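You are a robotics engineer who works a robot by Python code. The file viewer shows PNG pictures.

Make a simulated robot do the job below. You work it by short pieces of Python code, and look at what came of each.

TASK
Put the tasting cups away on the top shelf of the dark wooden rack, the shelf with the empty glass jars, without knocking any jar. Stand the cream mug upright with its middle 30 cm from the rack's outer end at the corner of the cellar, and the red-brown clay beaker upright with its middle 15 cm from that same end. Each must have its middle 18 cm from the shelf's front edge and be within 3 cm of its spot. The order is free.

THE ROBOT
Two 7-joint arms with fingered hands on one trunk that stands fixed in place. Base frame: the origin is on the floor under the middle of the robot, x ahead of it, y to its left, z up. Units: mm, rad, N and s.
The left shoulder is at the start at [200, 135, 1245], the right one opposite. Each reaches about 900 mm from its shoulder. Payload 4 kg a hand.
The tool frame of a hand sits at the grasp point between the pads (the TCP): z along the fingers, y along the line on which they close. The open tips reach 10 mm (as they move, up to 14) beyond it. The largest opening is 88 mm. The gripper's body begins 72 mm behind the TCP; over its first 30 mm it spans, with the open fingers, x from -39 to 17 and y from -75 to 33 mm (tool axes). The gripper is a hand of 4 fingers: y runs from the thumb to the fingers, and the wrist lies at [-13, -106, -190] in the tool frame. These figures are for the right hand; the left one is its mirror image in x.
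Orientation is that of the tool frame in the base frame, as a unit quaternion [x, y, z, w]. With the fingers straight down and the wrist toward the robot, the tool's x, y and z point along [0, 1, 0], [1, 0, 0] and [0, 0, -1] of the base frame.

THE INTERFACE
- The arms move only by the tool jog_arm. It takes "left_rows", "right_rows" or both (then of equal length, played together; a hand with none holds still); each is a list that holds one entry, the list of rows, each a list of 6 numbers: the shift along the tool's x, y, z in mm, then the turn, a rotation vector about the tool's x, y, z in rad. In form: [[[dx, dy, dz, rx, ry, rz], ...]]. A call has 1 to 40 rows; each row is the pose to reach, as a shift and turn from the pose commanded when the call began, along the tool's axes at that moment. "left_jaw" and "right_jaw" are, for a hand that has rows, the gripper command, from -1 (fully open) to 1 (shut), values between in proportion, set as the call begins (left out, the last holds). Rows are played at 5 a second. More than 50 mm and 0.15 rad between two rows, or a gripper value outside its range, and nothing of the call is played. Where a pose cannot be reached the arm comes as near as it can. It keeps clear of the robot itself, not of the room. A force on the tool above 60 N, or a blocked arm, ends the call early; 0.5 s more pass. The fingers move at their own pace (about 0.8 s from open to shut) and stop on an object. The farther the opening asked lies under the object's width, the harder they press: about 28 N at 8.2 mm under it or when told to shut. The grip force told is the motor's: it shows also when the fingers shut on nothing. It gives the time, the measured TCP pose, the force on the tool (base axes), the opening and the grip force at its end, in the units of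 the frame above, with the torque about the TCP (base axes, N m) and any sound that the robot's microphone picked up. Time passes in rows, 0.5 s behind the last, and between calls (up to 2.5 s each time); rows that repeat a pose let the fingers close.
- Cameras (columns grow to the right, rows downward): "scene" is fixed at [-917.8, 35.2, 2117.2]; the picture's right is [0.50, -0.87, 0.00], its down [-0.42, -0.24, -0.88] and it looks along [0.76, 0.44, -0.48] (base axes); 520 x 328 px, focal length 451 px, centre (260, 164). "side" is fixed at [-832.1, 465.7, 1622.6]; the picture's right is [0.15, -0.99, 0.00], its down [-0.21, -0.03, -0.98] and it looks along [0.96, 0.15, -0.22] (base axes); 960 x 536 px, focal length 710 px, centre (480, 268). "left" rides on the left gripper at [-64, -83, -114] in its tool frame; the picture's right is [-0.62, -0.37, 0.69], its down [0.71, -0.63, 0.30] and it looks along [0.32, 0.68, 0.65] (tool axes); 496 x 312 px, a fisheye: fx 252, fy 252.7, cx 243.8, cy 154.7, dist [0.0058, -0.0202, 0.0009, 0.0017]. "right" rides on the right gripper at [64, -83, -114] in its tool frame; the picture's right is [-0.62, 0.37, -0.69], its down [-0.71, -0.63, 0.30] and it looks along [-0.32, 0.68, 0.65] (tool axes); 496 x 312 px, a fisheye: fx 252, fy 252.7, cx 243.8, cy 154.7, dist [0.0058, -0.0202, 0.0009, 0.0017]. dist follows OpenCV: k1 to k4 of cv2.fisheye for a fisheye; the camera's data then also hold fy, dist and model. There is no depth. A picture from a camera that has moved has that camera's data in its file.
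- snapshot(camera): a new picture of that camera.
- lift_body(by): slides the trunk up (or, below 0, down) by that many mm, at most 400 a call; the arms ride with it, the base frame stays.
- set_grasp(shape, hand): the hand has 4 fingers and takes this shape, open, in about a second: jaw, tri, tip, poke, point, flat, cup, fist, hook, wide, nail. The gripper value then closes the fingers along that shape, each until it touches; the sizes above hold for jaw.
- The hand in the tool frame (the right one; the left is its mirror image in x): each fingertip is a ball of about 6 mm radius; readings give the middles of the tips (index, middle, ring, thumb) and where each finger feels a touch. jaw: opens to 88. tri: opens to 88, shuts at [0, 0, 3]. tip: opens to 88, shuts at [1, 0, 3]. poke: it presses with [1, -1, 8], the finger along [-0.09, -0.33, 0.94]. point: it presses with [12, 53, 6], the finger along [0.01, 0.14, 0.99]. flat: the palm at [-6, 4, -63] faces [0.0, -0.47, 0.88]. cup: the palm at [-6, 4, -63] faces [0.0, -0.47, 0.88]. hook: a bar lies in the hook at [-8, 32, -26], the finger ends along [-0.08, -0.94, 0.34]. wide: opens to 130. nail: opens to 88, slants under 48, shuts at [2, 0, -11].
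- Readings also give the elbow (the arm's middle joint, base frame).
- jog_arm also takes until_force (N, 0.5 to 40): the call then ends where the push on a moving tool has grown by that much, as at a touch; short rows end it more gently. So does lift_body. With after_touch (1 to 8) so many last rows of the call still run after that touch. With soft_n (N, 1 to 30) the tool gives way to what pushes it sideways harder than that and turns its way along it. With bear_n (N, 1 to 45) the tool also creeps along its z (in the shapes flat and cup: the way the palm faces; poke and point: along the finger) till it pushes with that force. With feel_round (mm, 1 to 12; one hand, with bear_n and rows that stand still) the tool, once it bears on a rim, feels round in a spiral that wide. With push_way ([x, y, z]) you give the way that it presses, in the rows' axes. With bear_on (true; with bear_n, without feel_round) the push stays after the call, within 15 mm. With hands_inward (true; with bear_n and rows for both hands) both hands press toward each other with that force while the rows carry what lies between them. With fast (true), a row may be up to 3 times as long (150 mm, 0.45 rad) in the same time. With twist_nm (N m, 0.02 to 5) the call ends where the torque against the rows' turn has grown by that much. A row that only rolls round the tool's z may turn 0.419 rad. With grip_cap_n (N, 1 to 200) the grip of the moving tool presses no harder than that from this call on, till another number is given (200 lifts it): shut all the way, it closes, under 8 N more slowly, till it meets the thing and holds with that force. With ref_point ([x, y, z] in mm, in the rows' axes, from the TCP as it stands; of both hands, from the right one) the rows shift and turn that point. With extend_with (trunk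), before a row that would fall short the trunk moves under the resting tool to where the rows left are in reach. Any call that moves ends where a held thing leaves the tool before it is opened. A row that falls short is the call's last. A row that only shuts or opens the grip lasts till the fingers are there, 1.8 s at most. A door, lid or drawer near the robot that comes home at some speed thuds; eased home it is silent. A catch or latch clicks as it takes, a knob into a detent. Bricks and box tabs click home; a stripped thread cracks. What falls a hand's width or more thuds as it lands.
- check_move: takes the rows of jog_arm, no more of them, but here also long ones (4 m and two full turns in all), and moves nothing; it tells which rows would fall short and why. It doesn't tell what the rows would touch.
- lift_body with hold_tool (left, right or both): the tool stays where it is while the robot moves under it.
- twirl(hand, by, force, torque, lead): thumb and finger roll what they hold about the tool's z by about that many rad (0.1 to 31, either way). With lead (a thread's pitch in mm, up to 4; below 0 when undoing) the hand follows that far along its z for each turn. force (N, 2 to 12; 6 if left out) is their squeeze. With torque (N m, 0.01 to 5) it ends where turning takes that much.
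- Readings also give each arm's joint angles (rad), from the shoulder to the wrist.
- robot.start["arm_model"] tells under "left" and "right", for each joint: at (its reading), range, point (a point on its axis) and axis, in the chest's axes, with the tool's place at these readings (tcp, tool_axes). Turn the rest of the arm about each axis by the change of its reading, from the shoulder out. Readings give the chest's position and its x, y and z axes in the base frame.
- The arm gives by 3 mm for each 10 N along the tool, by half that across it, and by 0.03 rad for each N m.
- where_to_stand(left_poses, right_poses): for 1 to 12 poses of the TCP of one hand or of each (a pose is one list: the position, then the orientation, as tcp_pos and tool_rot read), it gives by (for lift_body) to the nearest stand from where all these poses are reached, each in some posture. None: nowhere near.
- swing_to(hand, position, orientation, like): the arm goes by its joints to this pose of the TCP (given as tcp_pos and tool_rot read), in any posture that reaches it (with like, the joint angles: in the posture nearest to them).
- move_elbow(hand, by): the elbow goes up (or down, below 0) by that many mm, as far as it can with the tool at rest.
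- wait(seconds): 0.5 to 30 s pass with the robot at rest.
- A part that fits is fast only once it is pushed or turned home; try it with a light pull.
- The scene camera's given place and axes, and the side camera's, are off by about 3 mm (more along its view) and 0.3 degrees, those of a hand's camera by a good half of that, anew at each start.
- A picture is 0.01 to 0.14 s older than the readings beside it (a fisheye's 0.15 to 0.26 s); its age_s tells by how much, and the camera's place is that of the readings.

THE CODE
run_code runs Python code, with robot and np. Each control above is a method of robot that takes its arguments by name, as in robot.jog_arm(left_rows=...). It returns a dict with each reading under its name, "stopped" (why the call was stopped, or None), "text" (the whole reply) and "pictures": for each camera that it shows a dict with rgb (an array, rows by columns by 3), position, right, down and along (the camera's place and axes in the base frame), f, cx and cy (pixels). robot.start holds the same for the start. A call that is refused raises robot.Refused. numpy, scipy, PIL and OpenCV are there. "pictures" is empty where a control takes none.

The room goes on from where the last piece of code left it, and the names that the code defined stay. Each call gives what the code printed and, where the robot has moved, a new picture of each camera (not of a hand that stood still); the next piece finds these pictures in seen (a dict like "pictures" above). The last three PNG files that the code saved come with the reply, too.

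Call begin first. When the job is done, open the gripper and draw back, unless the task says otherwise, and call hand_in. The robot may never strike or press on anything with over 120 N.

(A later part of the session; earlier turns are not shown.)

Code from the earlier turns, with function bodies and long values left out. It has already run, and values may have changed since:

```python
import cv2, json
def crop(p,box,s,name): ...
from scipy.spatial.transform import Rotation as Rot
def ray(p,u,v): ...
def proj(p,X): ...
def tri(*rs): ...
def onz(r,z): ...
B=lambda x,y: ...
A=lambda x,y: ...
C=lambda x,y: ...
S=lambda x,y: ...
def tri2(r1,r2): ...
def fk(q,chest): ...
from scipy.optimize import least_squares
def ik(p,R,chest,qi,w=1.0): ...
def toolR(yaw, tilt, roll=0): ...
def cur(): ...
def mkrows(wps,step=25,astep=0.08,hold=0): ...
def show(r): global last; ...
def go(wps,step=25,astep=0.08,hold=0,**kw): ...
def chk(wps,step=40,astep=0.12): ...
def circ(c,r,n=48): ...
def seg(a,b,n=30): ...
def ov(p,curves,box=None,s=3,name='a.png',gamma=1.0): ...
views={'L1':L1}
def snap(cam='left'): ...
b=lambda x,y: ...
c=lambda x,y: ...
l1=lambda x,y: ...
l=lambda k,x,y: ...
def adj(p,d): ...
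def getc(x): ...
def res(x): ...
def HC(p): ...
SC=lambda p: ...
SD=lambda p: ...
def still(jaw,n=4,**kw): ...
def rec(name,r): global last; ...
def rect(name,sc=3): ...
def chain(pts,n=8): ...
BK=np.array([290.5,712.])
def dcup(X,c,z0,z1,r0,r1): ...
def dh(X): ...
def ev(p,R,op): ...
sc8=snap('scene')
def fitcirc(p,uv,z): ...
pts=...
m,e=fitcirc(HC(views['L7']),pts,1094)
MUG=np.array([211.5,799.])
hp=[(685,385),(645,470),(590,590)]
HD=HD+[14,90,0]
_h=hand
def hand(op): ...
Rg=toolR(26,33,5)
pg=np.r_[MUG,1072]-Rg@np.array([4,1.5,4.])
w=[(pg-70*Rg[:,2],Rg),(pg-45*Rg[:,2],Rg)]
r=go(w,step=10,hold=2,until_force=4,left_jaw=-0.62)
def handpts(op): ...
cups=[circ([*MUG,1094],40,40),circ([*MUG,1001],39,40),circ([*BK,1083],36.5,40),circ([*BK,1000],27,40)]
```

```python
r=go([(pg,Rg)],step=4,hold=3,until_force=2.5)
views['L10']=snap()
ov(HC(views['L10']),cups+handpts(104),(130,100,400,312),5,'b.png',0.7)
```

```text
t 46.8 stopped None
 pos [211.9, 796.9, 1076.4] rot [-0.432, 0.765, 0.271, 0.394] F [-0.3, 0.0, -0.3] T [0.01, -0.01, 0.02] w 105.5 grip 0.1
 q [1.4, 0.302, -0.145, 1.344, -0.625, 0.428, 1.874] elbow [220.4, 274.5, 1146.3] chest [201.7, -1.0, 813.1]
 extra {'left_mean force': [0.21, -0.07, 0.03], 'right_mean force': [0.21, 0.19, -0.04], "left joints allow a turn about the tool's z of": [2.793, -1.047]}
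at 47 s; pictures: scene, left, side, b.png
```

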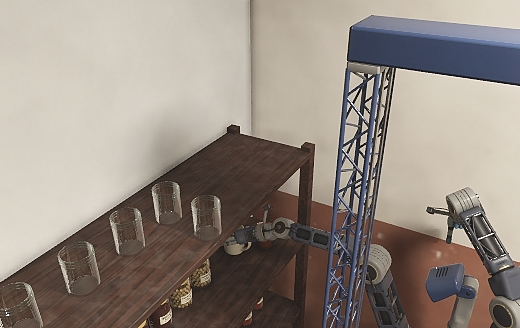

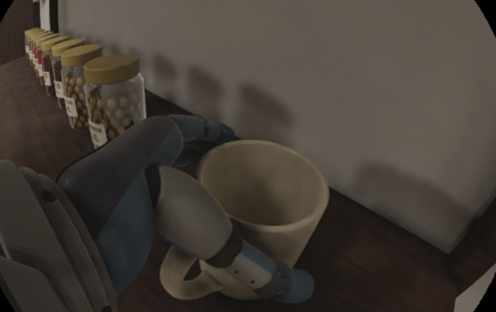

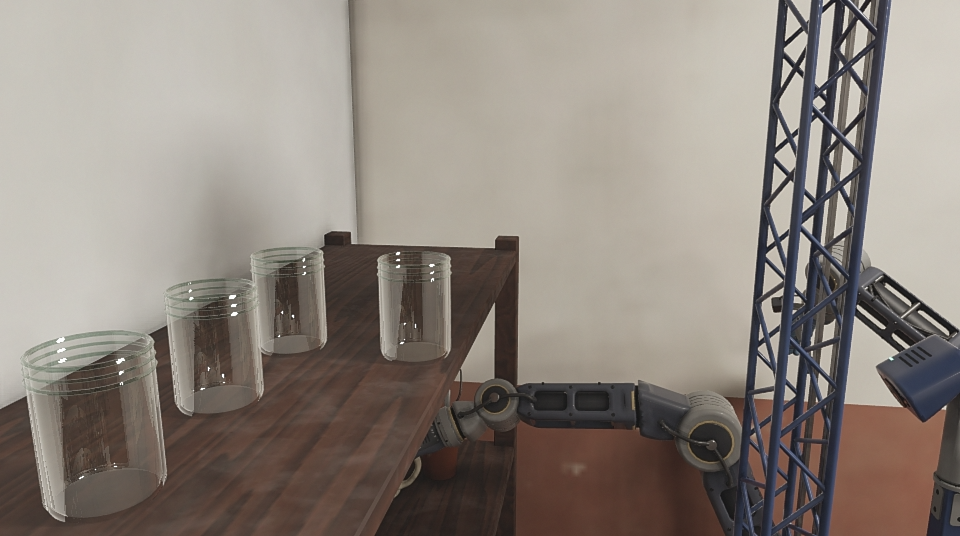

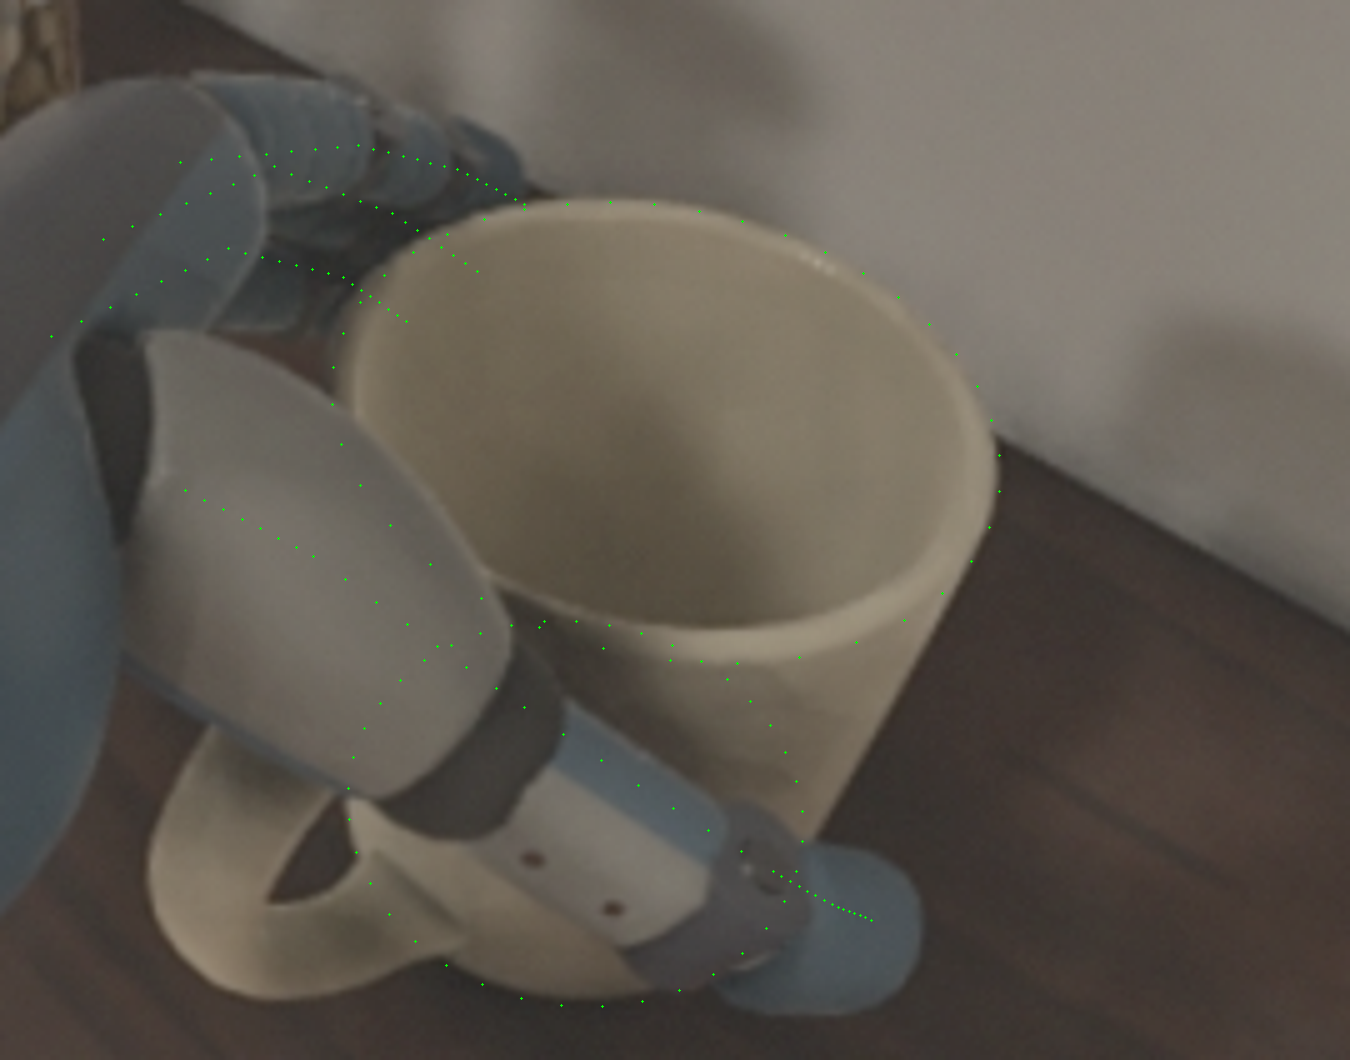

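```python
r=show(still(1,n=10,grip_cap_n=5));print(r['left_fingertips'])
r=show(still(1,n=5,grip_cap_n=18));print(r['left_fingertips'])
views['L11']=snap()
ov(HC(views['L11']),cups,(130,100,400,312),5,'b.png',0.7)
```

```text
t 50.0 stopped None
 pos [211.9, 797.0, 1076.1] rot [-0.433, 0.764, 0.27, 0.394] F [-1.5, 0.1, 2.1] T [-0.01, -0.03, -0.02] w 79.6 grip 4.2
 q [1.401, 0.302, -0.143, 1.344, -0.623, 0.428, 1.874] elbow [220.4, 274.5, 1146.3] chest [201.7, -1.0, 813.1]
 extra {'left_mean force': [-0.99, -0.36, 0.73], 'left_touch': [[-7.0, 36.5, -15.2], [8.7, 35.6, 3.6], None, [-2.7, -36.7, -16.9]], 'right_mean force': [-0.01, -0.04, 0.0], "left joints allow a turn about the tool's z of": [2.793, -1.047]}
[[-5.1, 49.1, 4.1], [8.2, 40.9, 2.9], [23.5, 39.8, 0.5], [0.1, -47.9, 2.2]]
t 51.2 stopped None
 pos [211.9, 796.9, 1076.4] rot [-0.434, 0.764, 0.269, 0.394] F [-1.3, 0.3, 2.5] T [0.0, -0.04, -0.03] w 76.9 grip 18.1
 q [1.401, 0.302, -0.143, 1.342, -0.621, 0.428, 1.873] elbow [220.4, 274.5, 1146.3] chest [201.7, -1.1, 813.1]
 extra {'left_mean force': [-1.41, -0.21, 1.57], 'left_touch': [[-7.0, 36.2, -13.5], [8.4, 36.3, 3.0], None, [-1.0, -40.8, -7.1]], 'right_mean force': [-0.21, 0.17, -0.29], "left joints allow a turn about the tool's z of": [2.793, -1.047]}
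[[-5.5, 47.6, 2.9], [8.3, 40.1, 2.6], [23.5, 39.8, 0.5], [0.2, -45.5, 1.8]]
at 51 s; pictures: scene, left, side, b.png
```

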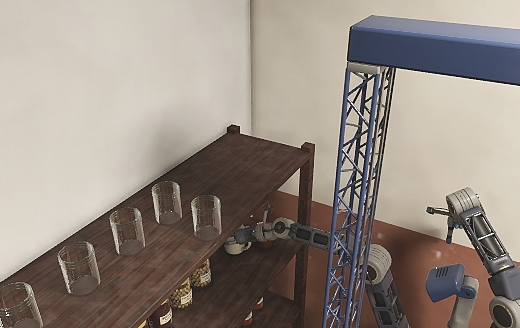

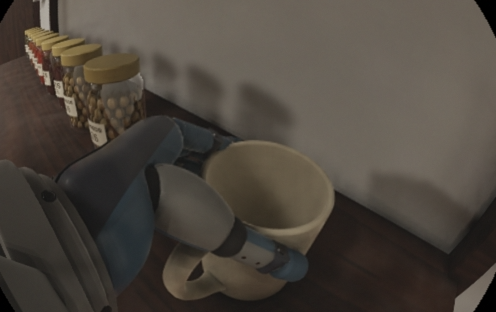

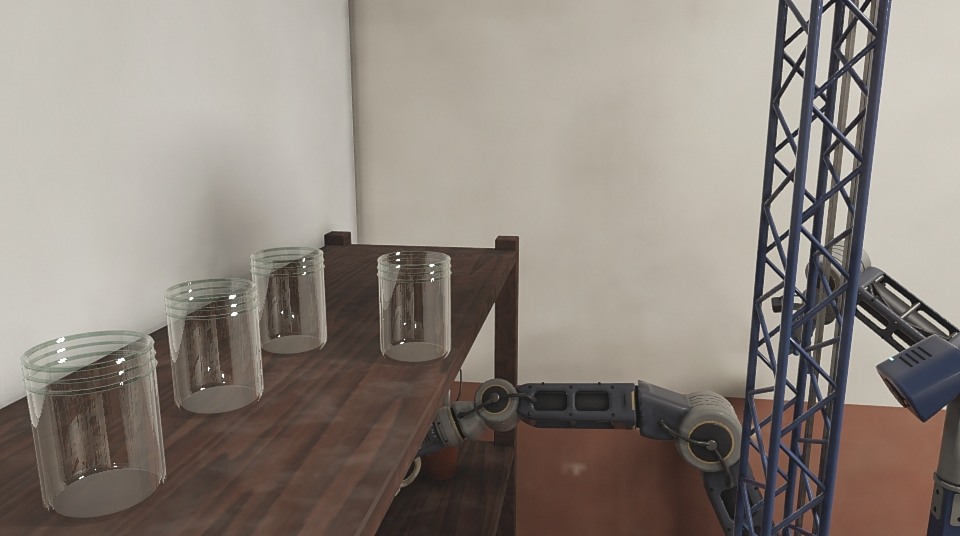

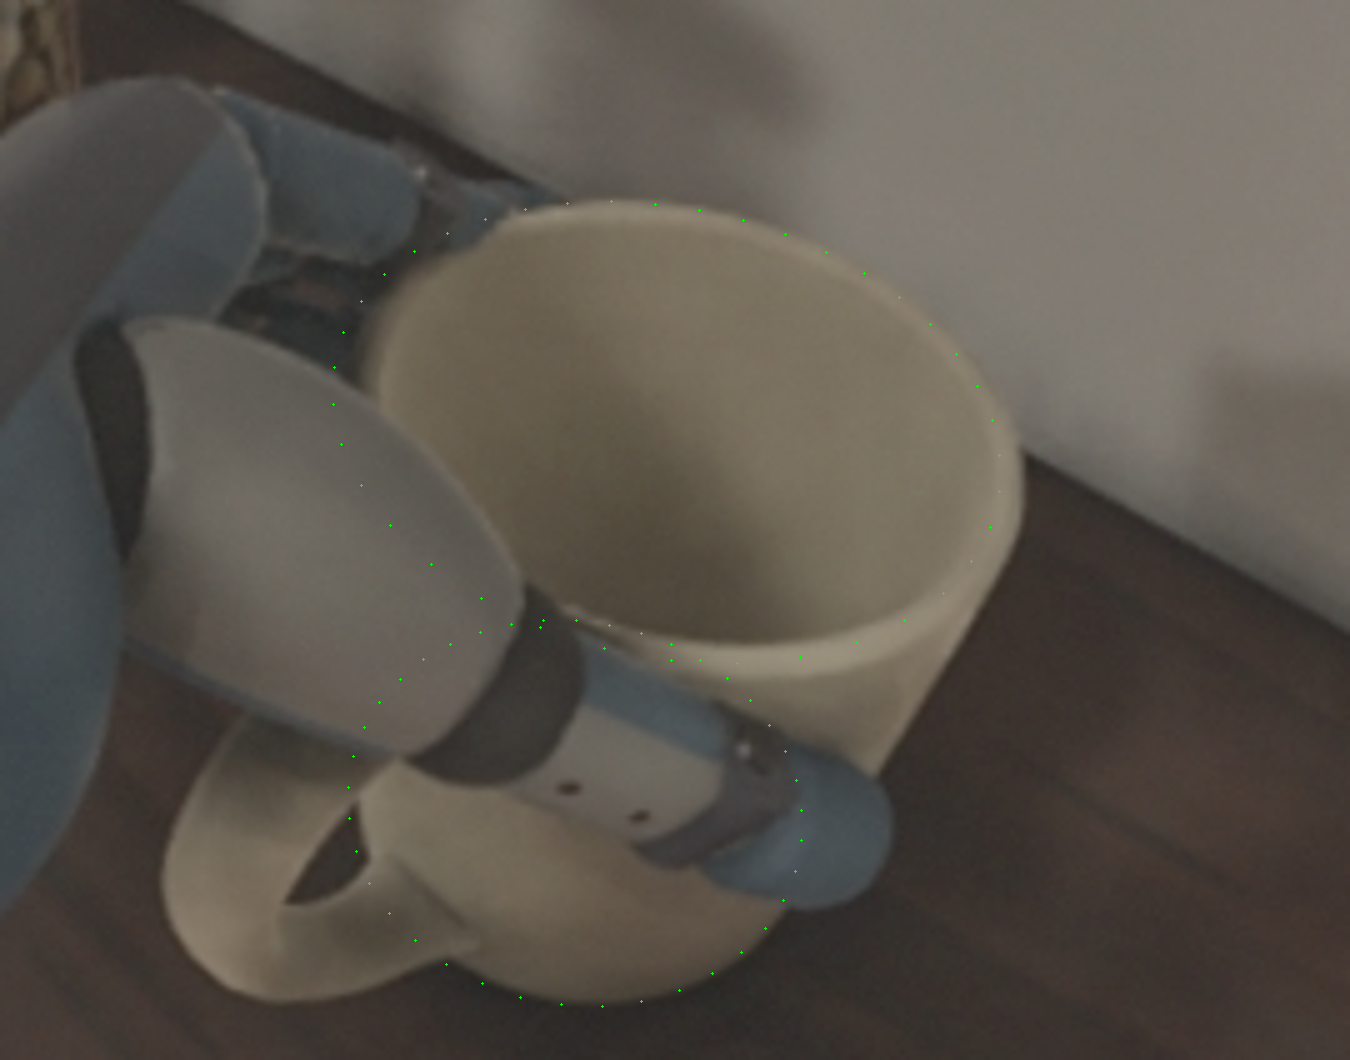

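```python
r=show(still(1,n=3,grip_cap_n=25))
p,R=cur()
r=go([(p+[0,0,16],None)],step=3,hold=4);print(r['left_fingertips'])
views['L12']=snap()
dp=cur()[0]-p
ov(HC(views['L12']),[c_+dp for c_ in cups[:2]],(130,100,400,312),5,'b.png',0.7)
```

```text
t 51.9 stopped None
 pos [211.9, 796.8, 1076.4] rot [-0.434, 0.764, 0.269, 0.394] F [-0.8, -0.8, 2.7] T [-0.03, -0.08, -0.04] w 83.1 grip 25.5
 q [1.403, 0.302, -0.141, 1.342, -0.62, 0.429, 1.873] elbow [220.4, 274.5, 1146.3] chest [201.7, -1.1, 813.1]
 extra {'left_mean force': [-1.09, -0.68, 1.89], 'left_touch': [[-7.3, 35.7, -13.0], [8.5, 35.6, 4.0], None, [-0.9, -40.6, -5.8]], 'right_mean force': [0.12, -0.06, 0.09], "left joints allow a turn about the tool's z of": [2.793, -1.047]}
t 54.1 stopped None
 pos [212.8, 797.7, 1091.3] rot [-0.433, 0.765, 0.27, 0.394] F [-0.5, 0.5, -3.6] T [0.0, 0.01, 0.0] w 83.1 grip 24.5
 q [1.419, 0.304, -0.12, 1.292, -0.583, 0.471, 1.822] elbow [217.9, 277.2, 1147.7] chest [201.7, -0.9, 813.1]
 extra {'left_mean force': [0.02, -0.05, -3.18], 'left_touch': [[-6.1, 36.0, -13.3], [9.0, 35.6, 4.5], None, [0.2, -40.8, -5.6]], 'right_mean force': [-0.04, -0.17, -0.03], "left joints allow a turn about the tool's z of": [2.618, -0.873]}
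[[-4.3, 45.9, 3.2], [9.8, 39.5, 4.2], [23.5, 39.8, 0.5], [0.6, -44.6, 3.2]]
at 54 s; pictures: scene, left, side, b.png
```

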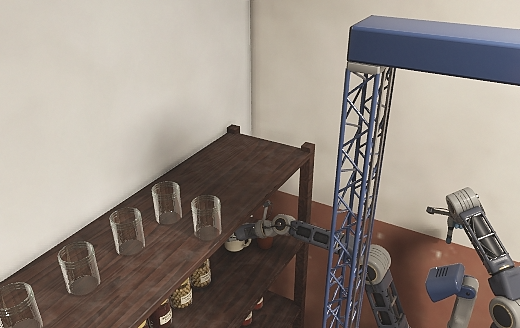

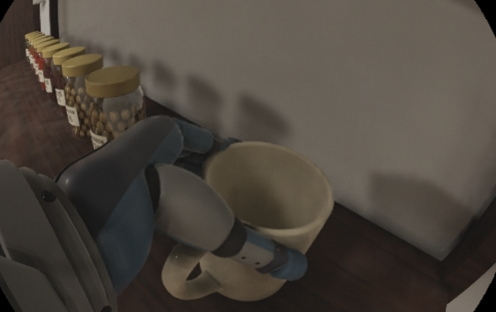

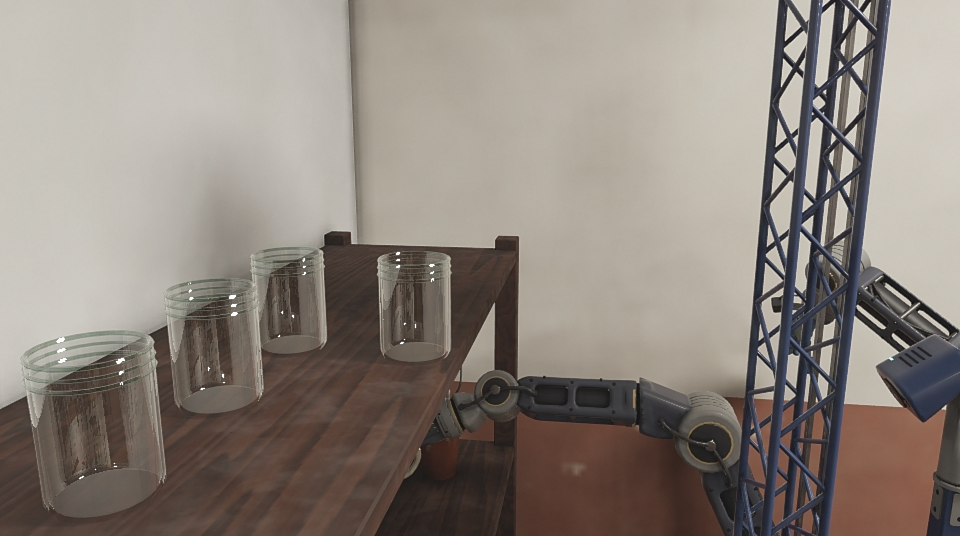

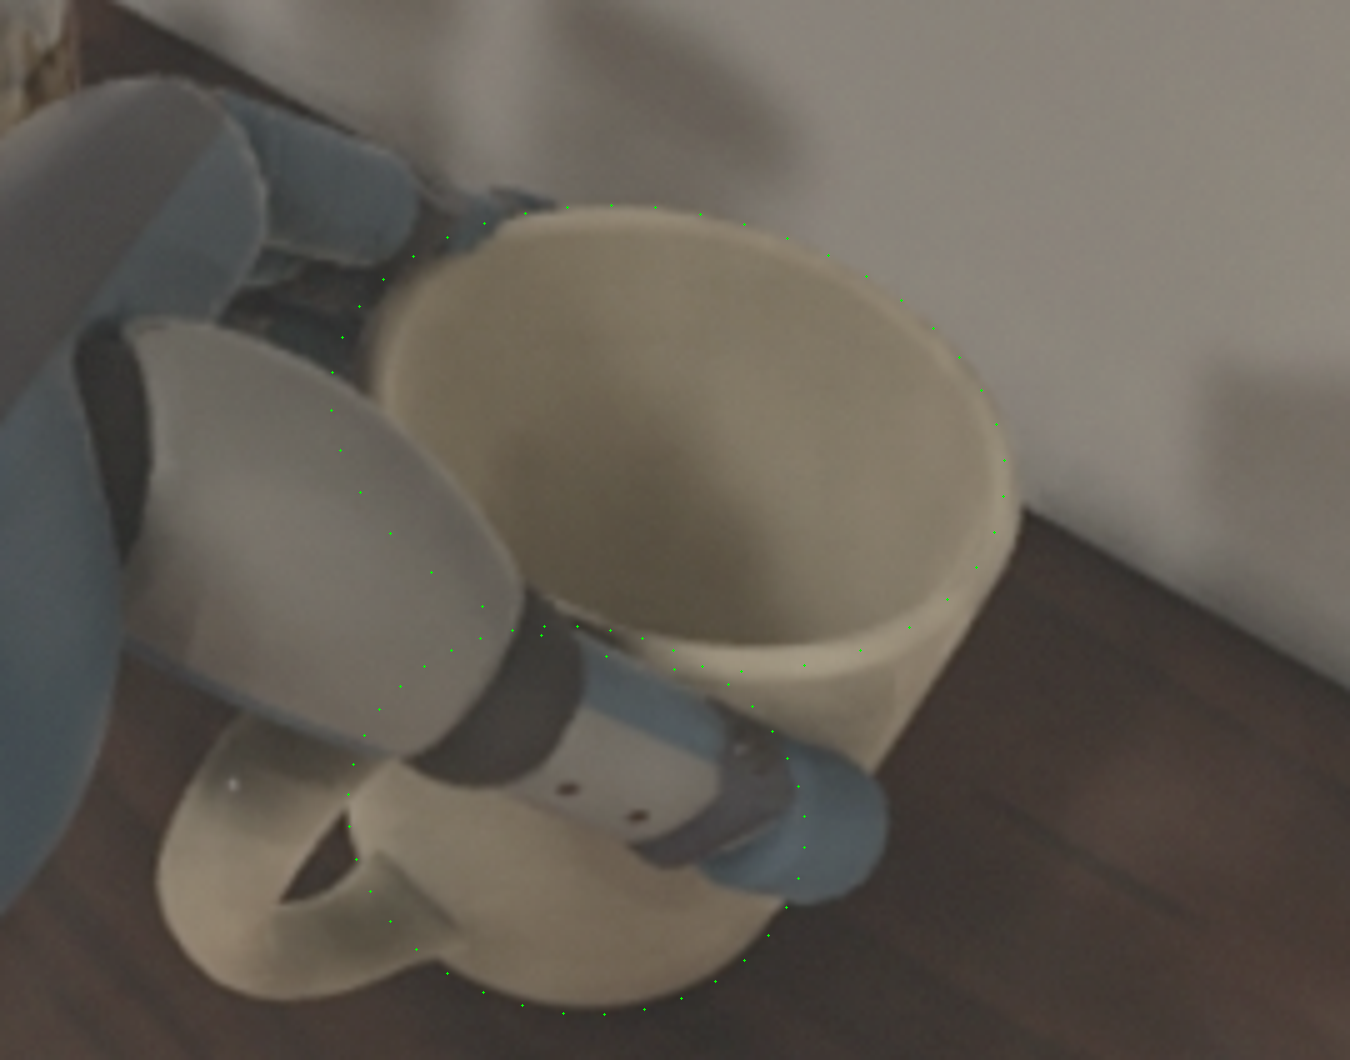

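```python
w=[([185,770,1105],Rg),([175,640,1110],Rg)]
chk(w+[([170,500,1150],Rg)]);r=go(w,step=10,hold=2);print(r['left_fingertips'])
```

```text
every row is in reach
left fingertips at the last pose, as now bent (base frame): [[132.0, 525.0, 1156.0], [134.0, 517.0, 1144.0], [128.0, 507.0, 1134.0], [210.0, 480.0, 1146.0]]
t 58.6 stopped None
 pos [173.4, 638.5, 1109.6] rot [-0.433, 0.765, 0.27, 0.394] F [-0.3, -0.7, -2.9] T [-0.03, 0.03, 0.03] w 77.6 grip 24.8
 q [1.44, -0.148, -0.134, 1.775, -0.616, 0.422, 1.796] elbow [191.6, 118.2, 1178.2] chest [201.7, -1.1, 813.1]
 extra {'left_mean force': [-0.06, 0.03, -3.11], 'left_touch': [[-7.0, 35.3, -11.7], [9.3, 36.2, 4.0], None, [-0.5, -39.8, -5.7]], 'right_mean force': [0.43, 0.18, -0.19], "left joints allow a turn about the tool's z of": [6.283, -2.269]}
[[-4.5, 45.4, 4.3], [9.0, 40.0, 3.8], [23.1, 37.9, 0.0], [0.6, -44.6, 3.2]]
at 59 s; pictures: scene, left, side
```

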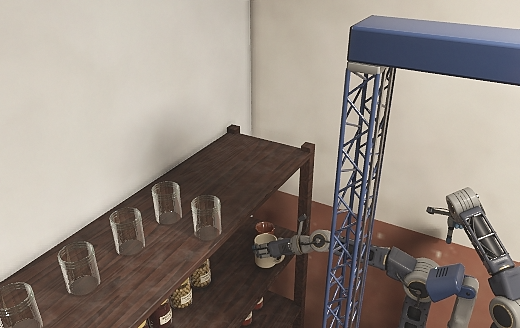

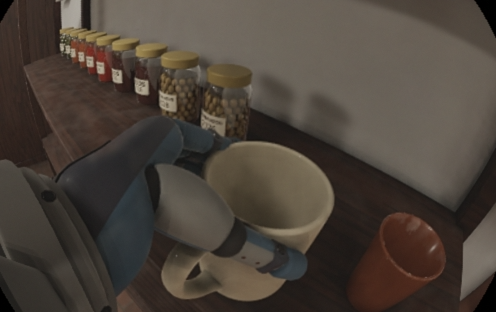

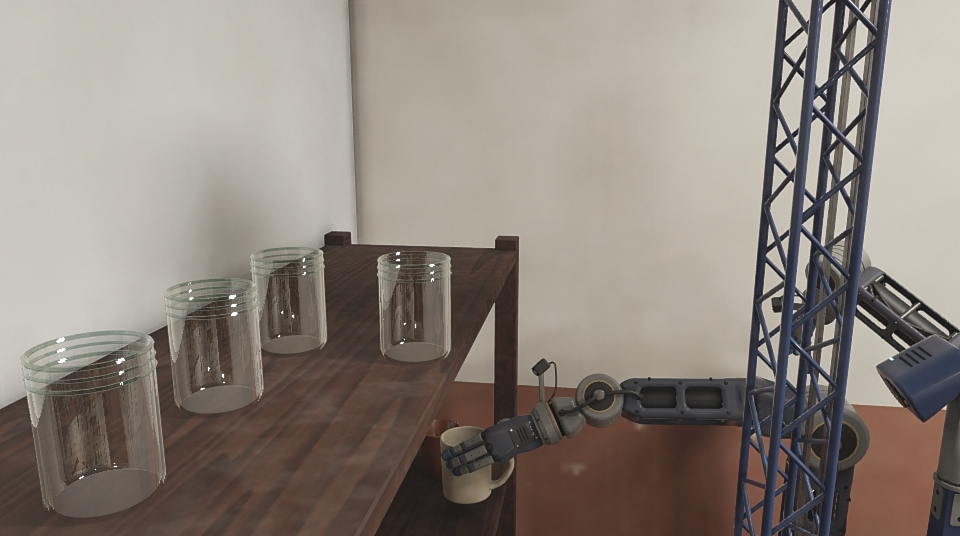

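```python
w=[([165,505,1145],Rg)]
r=go(w,step=12,hold=1)
assert r['stopped'] is None and cur()[0][1]<515 and r['left_wrist_force'][2]<-1.5
r=show(robot.lift_body(by=360,until_force=10));print(r['left_fingertips'])
```

```text
t 61.6 stopped None
 pos [166.4, 505.1, 1146.5] rot [-0.433, 0.765, 0.27, 0.394] F [-0.2, 1.1, -3.3] T [0.03, 0.02, 0.02] w 77.9 grip 25.3
 q [1.393, -0.508, -0.131, 1.927, -0.56, 0.627, 1.677] elbow [171.0, -6.9, 1150.2] chest [201.7, -1.3, 813.1]
 extra {'left_touch': [[-5.9, 36.6, -11.1], [9.5, 36.6, 4.2], None, [0.5, -39.9, -5.9]], "left joints allow a turn about the tool's z of": [0.0, -2.269]}
t 84.6 stopped None
 pos [166.1, 505.3, 1505.7] rot [-0.433, 0.765, 0.27, 0.394] F [0.1, 0.0, -3.1] T [-0.03, -0.02, 0.01] w 79.5 grip 24.9
 q [1.415, -0.506, -0.12, 1.925, -0.538, 0.62, 1.656] elbow [170.8, -7.3, 1506.0] chest [202.1, 0.2, 1175.0]
 extra {'left_touch': [[-6.8, 36.9, -13.0], [10.3, 38.3, 3.8], None, [0.4, -38.6, -4.4]]}
[[-4.8, 45.9, 3.3], [10.4, 40.6, 5.2], [23.2, 39.4, -0.5], [0.6, -43.6, 2.3]]
at 85 s; pictures: scene, right, left, side
```

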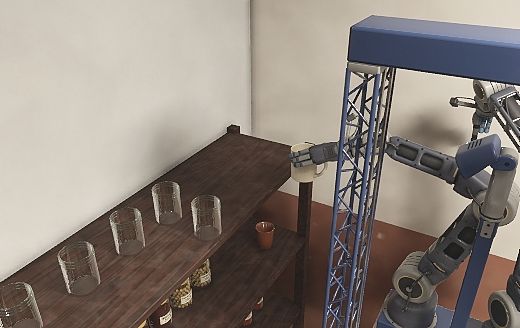

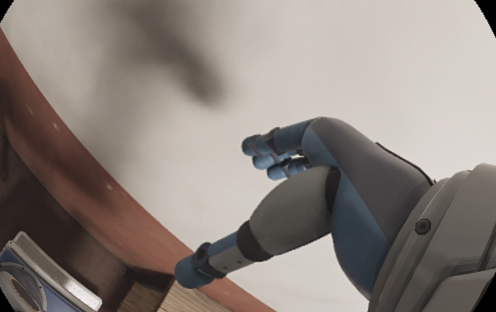

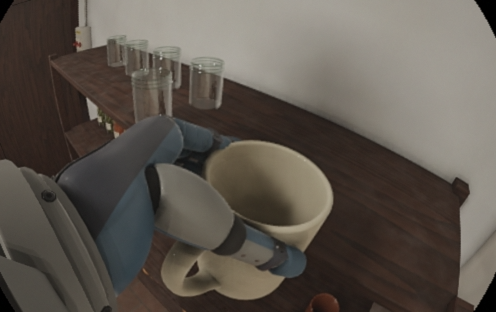

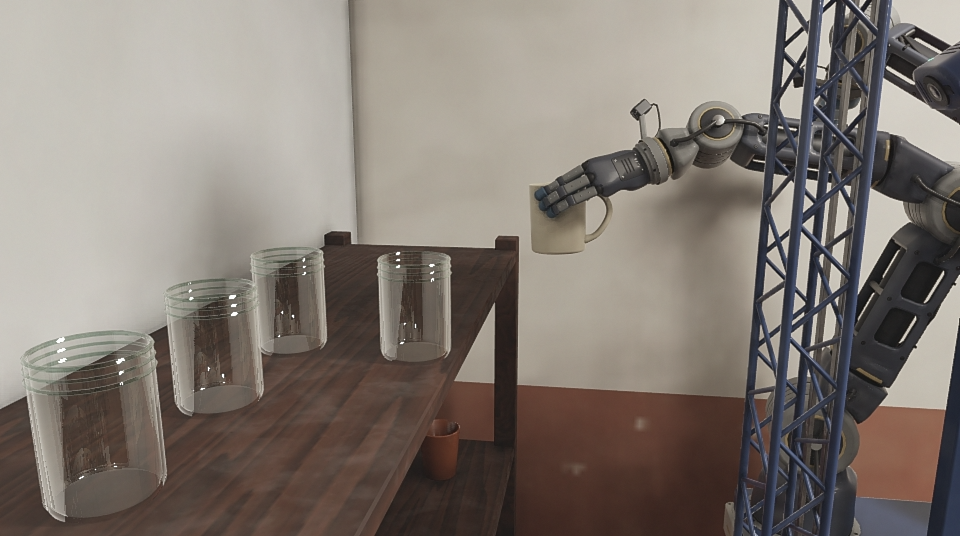

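```python
w=[([150,640,1505],Rg),([140,773,1485],Rg)]
chk(w+[([140,773,1445],Rg)]);r=go(w,step=12,hold=3);print(r['left_fingertips'])
views['L13']=snap();sd=snap('side');sc=snap('scene')
p,R=cur();mc=p+[0,2,0]
cm=[circ(mc+[0,0,17.5],40,40),circ(mc+[0,0,-75.5],39,40)]
ov(HC(views['L13']),cm,(130,100,400,312),4,'b.png',0.7)
ov(SD(sd),cm,(290,150,450,300),6,'a.png',0.7)
ov(SC(sc),cm,(170,100,280,200),8,'c.png',0.7)
```

```text
every row is in reach
left fingertips at the last pose, as now bent (base frame): [[103.0, 799.0, 1452.0], [103.0, 792.0, 1438.0], [99.0, 781.0, 1429.0], [180.0, 753.0, 1440.0]]
t 91.2 stopped None
 pos [140.3, 772.3, 1486.4] rot [-0.433, 0.765, 0.27, 0.394] F [0.4, -0.1, -3.2] T [0.0, 0.03, 0.01] w 79.9 grip 25.0
 q [1.433, 0.251, -0.312, 1.269, -0.112, 0.471, 1.344] elbow [209.3, 259.4, 1514.2] chest [202.1, 0.6, 1175.0]
 extra {'left_mean force': [0.05, 0.21, -2.8], 'left_touch': [[-6.1, 37.6, -11.6], [8.1, 37.9, 5.0], None, [-0.7, -40.1, -5.0]], 'right_mean force': [-0.1, -0.15, -0.06], "left joints allow a turn about the tool's z of": [0.349, -0.873]}
[[-4.8, 45.9, 3.3], [9.1, 40.7, 4.2], [23.2, 39.4, -0.5], [-1.0, -44.0, 2.7]]
at 91 s; pictures: scene, left, side, b.png, a.png, c.png
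```

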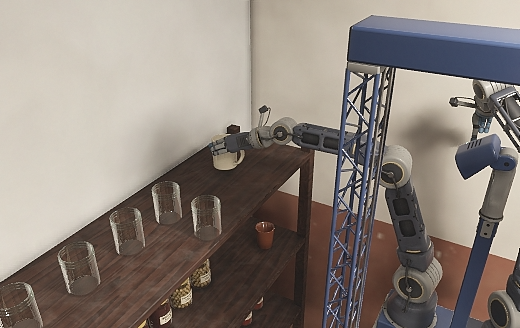

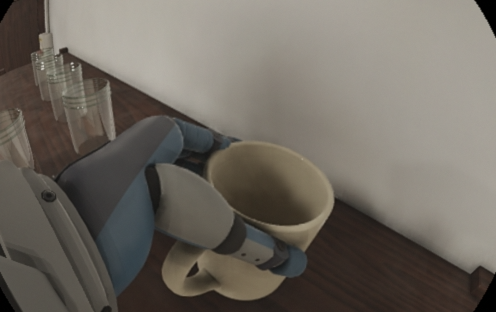

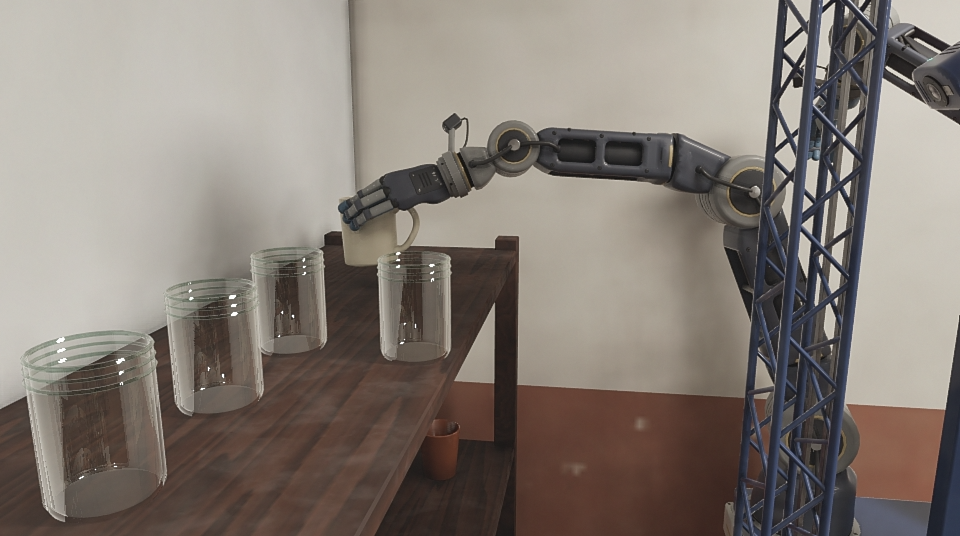

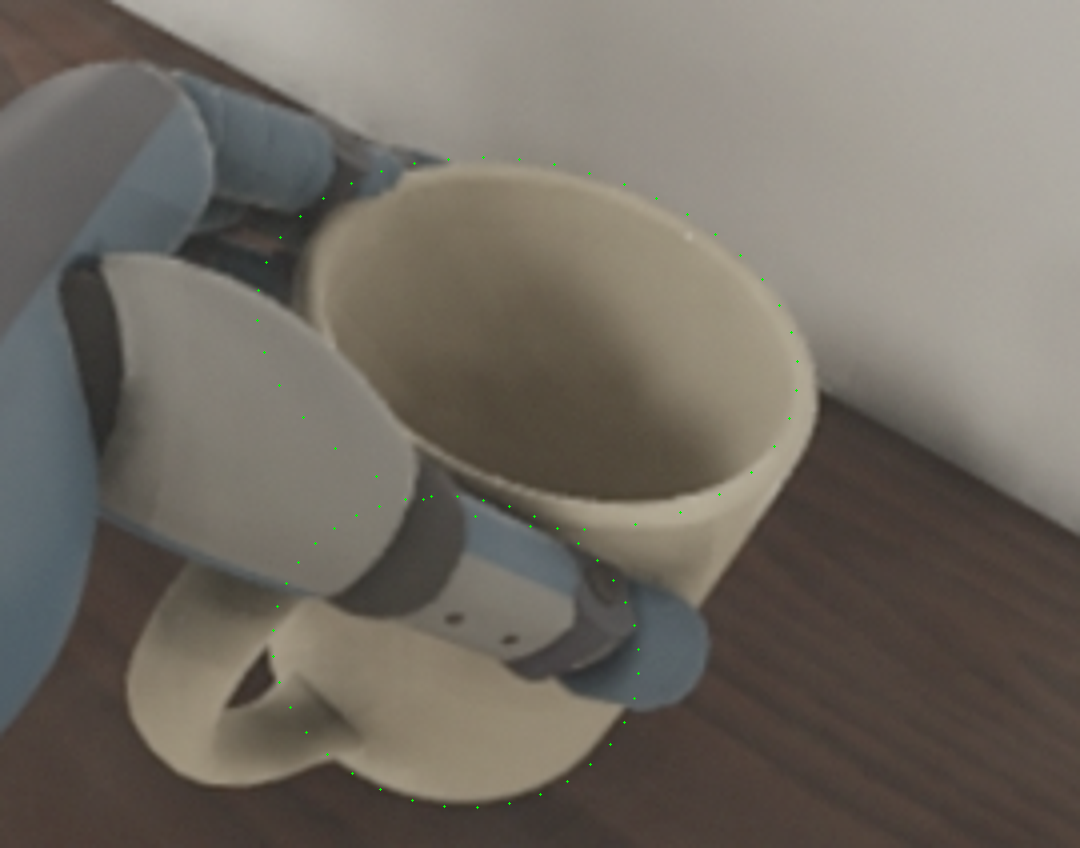

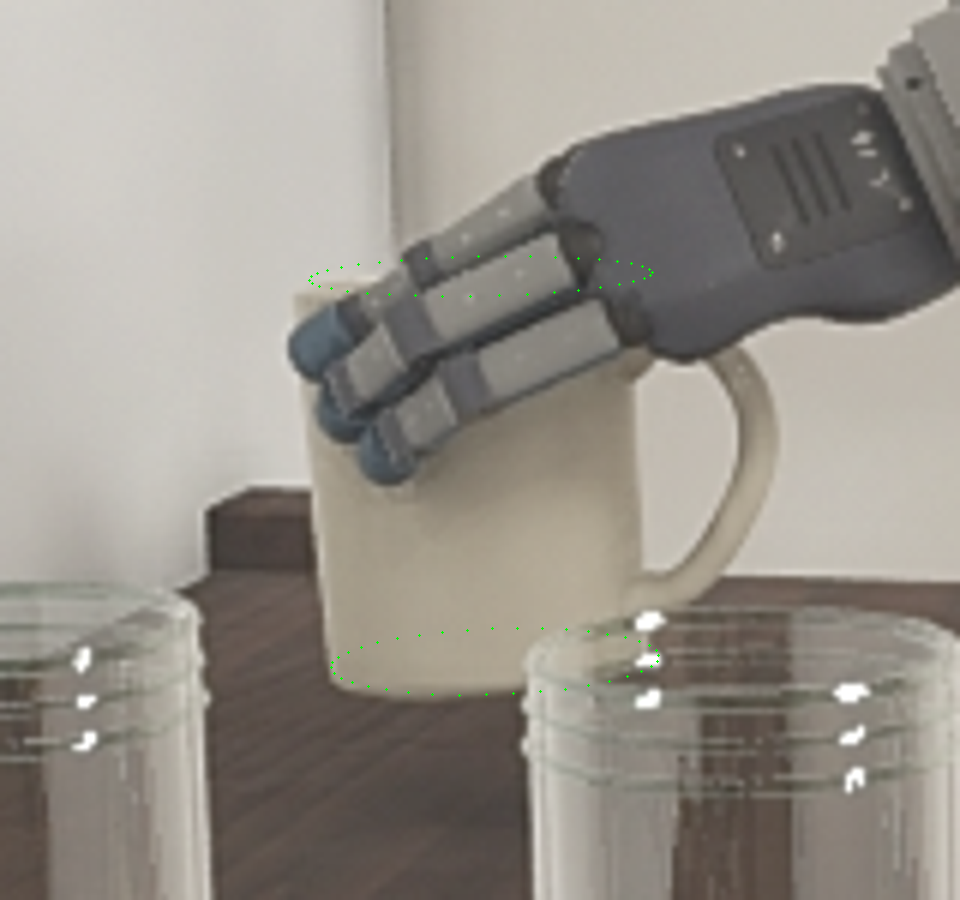

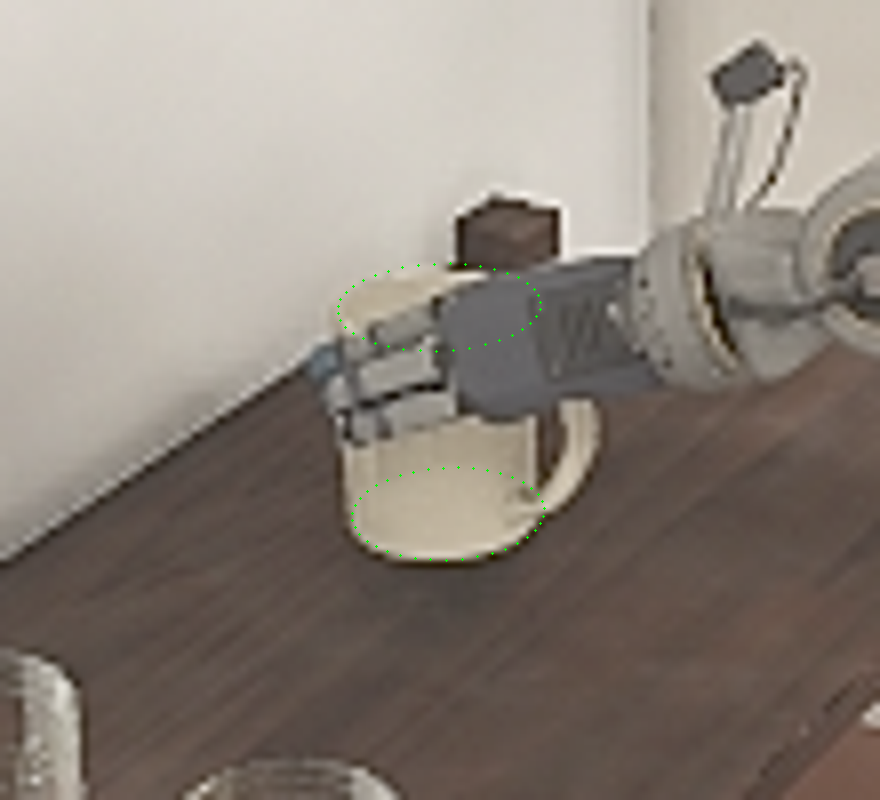

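```python
Rp=Rot.from_rotvec(np.radians([2,-1,0])).as_matrix()@Rg
r=go([([140,770,1466],Rp)],step=6,hold=2)
r=go([([140,770,1447],Rp)],step=1.2,until_force=3)
r=show(robot.wait(seconds=0.8))
views['L14']=snap();sd=snap('side')
cm=[circ([141,774,1472],40,40),circ([141,774,1379],39,40)]
ov(SD(sd),cm,(290,160,450,310),6,'a.png',0.7)
```

```text
t 92.9 stopped None
 pos [140.5, 769.2, 1465.4] rot [-0.428, 0.757, 0.281, 0.406] F [0.4, 0.5, -2.5] T [0.0, 0.04, 0.01] w 79.9 grip 24.9
 q [1.403, 0.229, -0.34, 1.386, -0.136, 0.349, 1.391] elbow [208.4, 247.6, 1519.8] chest [202.1, 0.6, 1175.0]
 extra {'left_mean force': [-0.03, 0.38, -3.08], 'left_touch': [[-5.6, 36.9, -12.4], [9.4, 37.3, 5.3], None, [0.1, -39.0, -4.8]], 'right_mean force': [-0.17, 0.02, -0.18], "left joints allow a turn about the tool's z of": [0.349, -1.047]}
t 95.2 stopped stopped in row 9 (left hand): the force on the tool changed by as much as was asked; the commanded pose now lies on the row's line, as far along as the tool got
 pos [139.9, 770.9, 1457.1] rot [-0.428, 0.757, 0.281, 0.406] F [-0.8, -0.5, -1.7] T [0.03, -0.02, 0.0] w 79.9 grip 25.1
 q [1.395, 0.227, -0.351, 1.412, -0.143, 0.325, 1.401] elbow [207.4, 251.4, 1520.0] chest [202.0, 0.5, 1175.0]
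 extra {'left_touch': [[-5.7, 37.1, -12.0], [8.7, 38.6, 5.3], None, [-0.5, -38.0, -5.2]], "left joints allow a turn about the tool's z of": [0.349, -1.047], 'stopped in row 9 (left hand)': "the force on the tool changed by as much as was asked; the commanded pose now lies on the row's line, as far along as the tool got"}
t 96.0 stopped None
 pos [140.0, 770.9, 1457.1] rot [-0.428, 0.757, 0.281, 0.406] F [-0.6, -0.8, -0.5] T [0.0, 0.01, -0.01] w 79.9 grip 25.2
 q [1.395, 0.227, -0.351, 1.412, -0.143, 0.326, 1.401] elbow [207.4, 251.4, 1520.0] chest [202.1, 0.5, 1175.0]
 extra {'left_mean force': [-0.79, -0.53, -0.86], 'left_touch': [[-6.3, 36.8, -11.9], [7.7, 37.9, 4.9], None, [-0.8, -39.1, -5.1]], 'right_mean force': [0.08, 0.0, 0.21]}
at 96 s; pictures: scene, left, side, a.png
```

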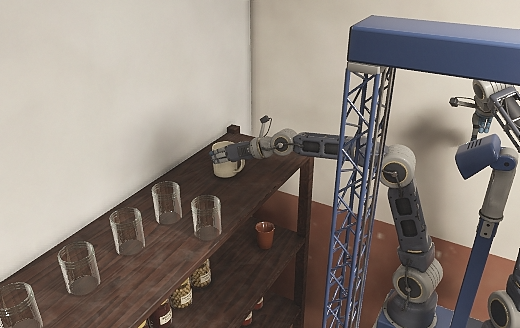

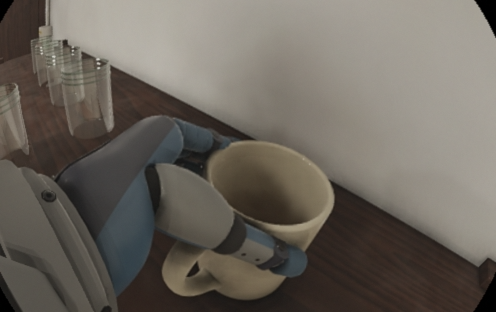

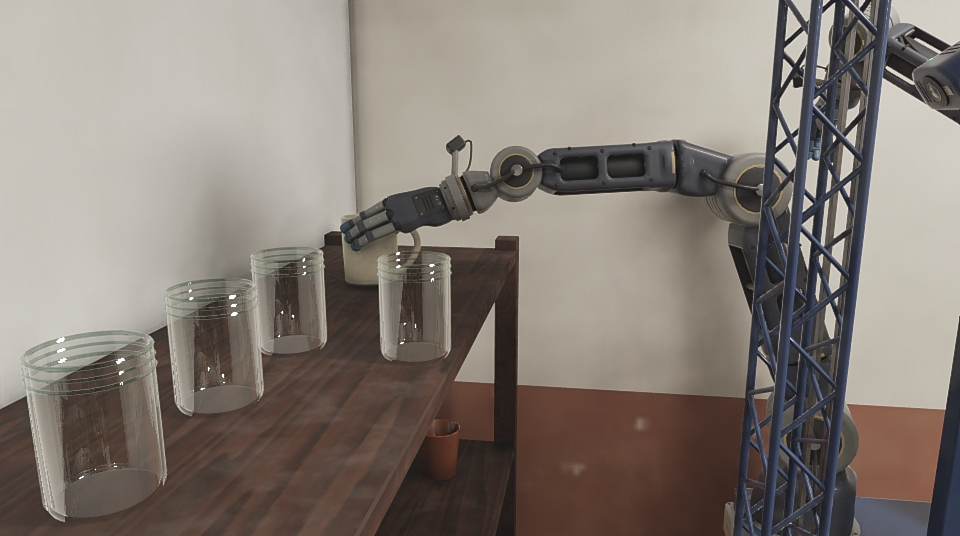

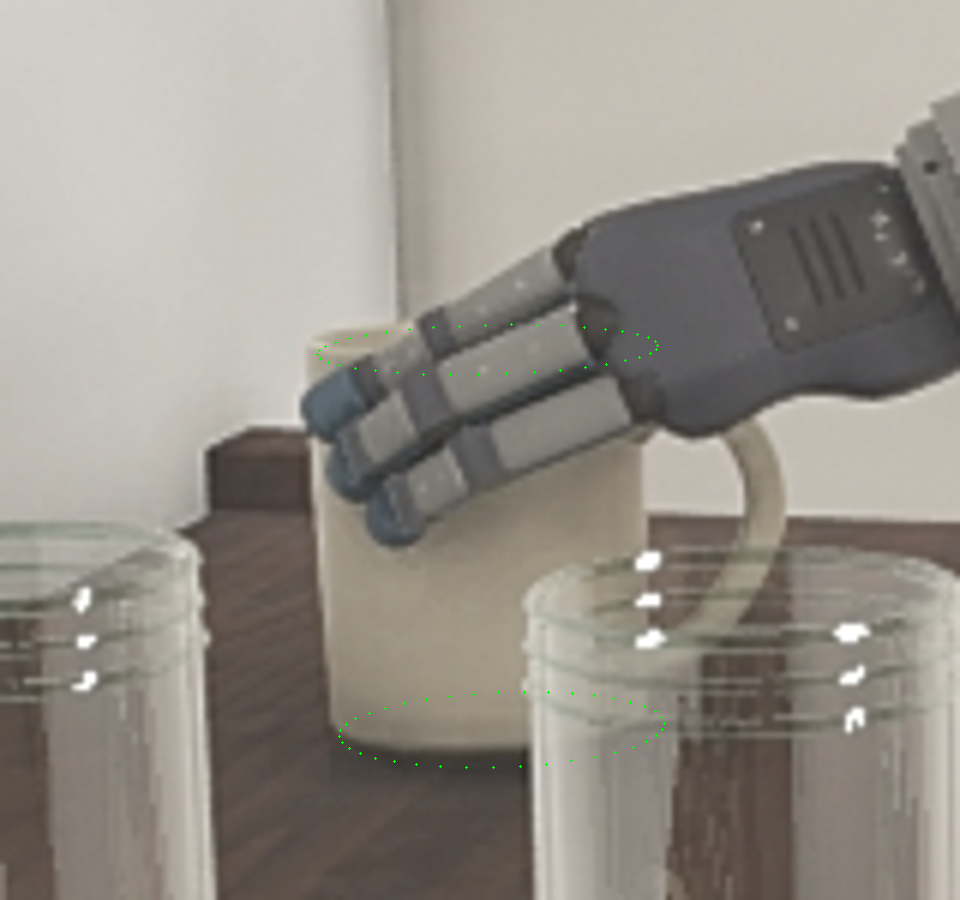

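```python
p,R=cur()
r=go([(p+[0,0,-1.2],None)],step=0.4,hold=4)
if r['left_mean force'][2]>-0.7:
    r=show(still(1,n=3,grip_cap_n=6))
    r=show(still(-0.62,n=6))
views['L14']=snap();sd=snap('side')
ov(SD(sd),cm,(290,160,450,310),6,'a.png',0.7)
ov(HC(views['L14']),cm,(130,100,400,312),4,'b.png',0.7)
```

```text
t 97.7 stopped None
 pos [140.3, 769.0, 1458.1] rot [-0.428, 0.757, 0.28, 0.407] F [-0.5, -0.4, -1.2] T [0.02, -0.07, 0.0] w 79.9 grip 25.0
 q [1.398, 0.225, -0.347, 1.415, -0.14, 0.323, 1.398] elbow [207.7, 248.2, 1516.2] chest [202.0, 0.5, 1175.0]
 extra {'left_mean force': [-0.64, -0.65, 0.47], 'left_touch': [[-4.8, 37.2, -11.5], [9.5, 37.3, 5.1], None, [0.5, -39.8, -4.7]], 'right_mean force': [0.01, -0.52, -0.38], "left joints allow a turn about the tool's z of": [0.349, -1.222]}
t 98.8 stopped None
 pos [139.9, 769.1, 1458.1] rot [-0.428, 0.757, 0.28, 0.407] F [-0.8, -0.1, 0.2] T [0.03, -0.04, 0.07] w 81.4 grip 6.8
 q [1.398, 0.225, -0.349, 1.415, -0.141, 0.323, 1.398] elbow [207.7, 248.2, 1516.2] chest [202.0, 0.5, 1175.0]
 extra {'left_mean force': [-0.29, -0.34, 0.13], 'left_touch': [[-6.5, 37.4, -10.6], [8.4, 36.6, 3.8], None, [-1.4, -33.8, -18.0]], 'right_mean force': [-0.02, 0.03, 0.24], "left joints allow a turn about the tool's z of": [0.349, -1.222]}
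t 100.9 stopped None
 pos [138.8, 770.9, 1457.4] rot [-0.428, 0.757, 0.28, 0.406] F [-0.6, -0.1, 0.4] T [0.01, 0.03, -0.04] w 103.8 grip 0.1
 q [1.396, 0.227, -0.349, 1.415, -0.141, 0.323, 1.4] elbow [208.6, 248.7, 1519.1] chest [202.1, 0.5, 1175.0]
 extra {'left_mean force': [-0.35, -0.04, 0.09], 'right_mean force': [-0.02, -0.05, -0.24], "left joints allow a turn about the tool's z of": [0.349, -1.222]}
at 101 s; pictures: scene, left, side, a.png, b.png
```

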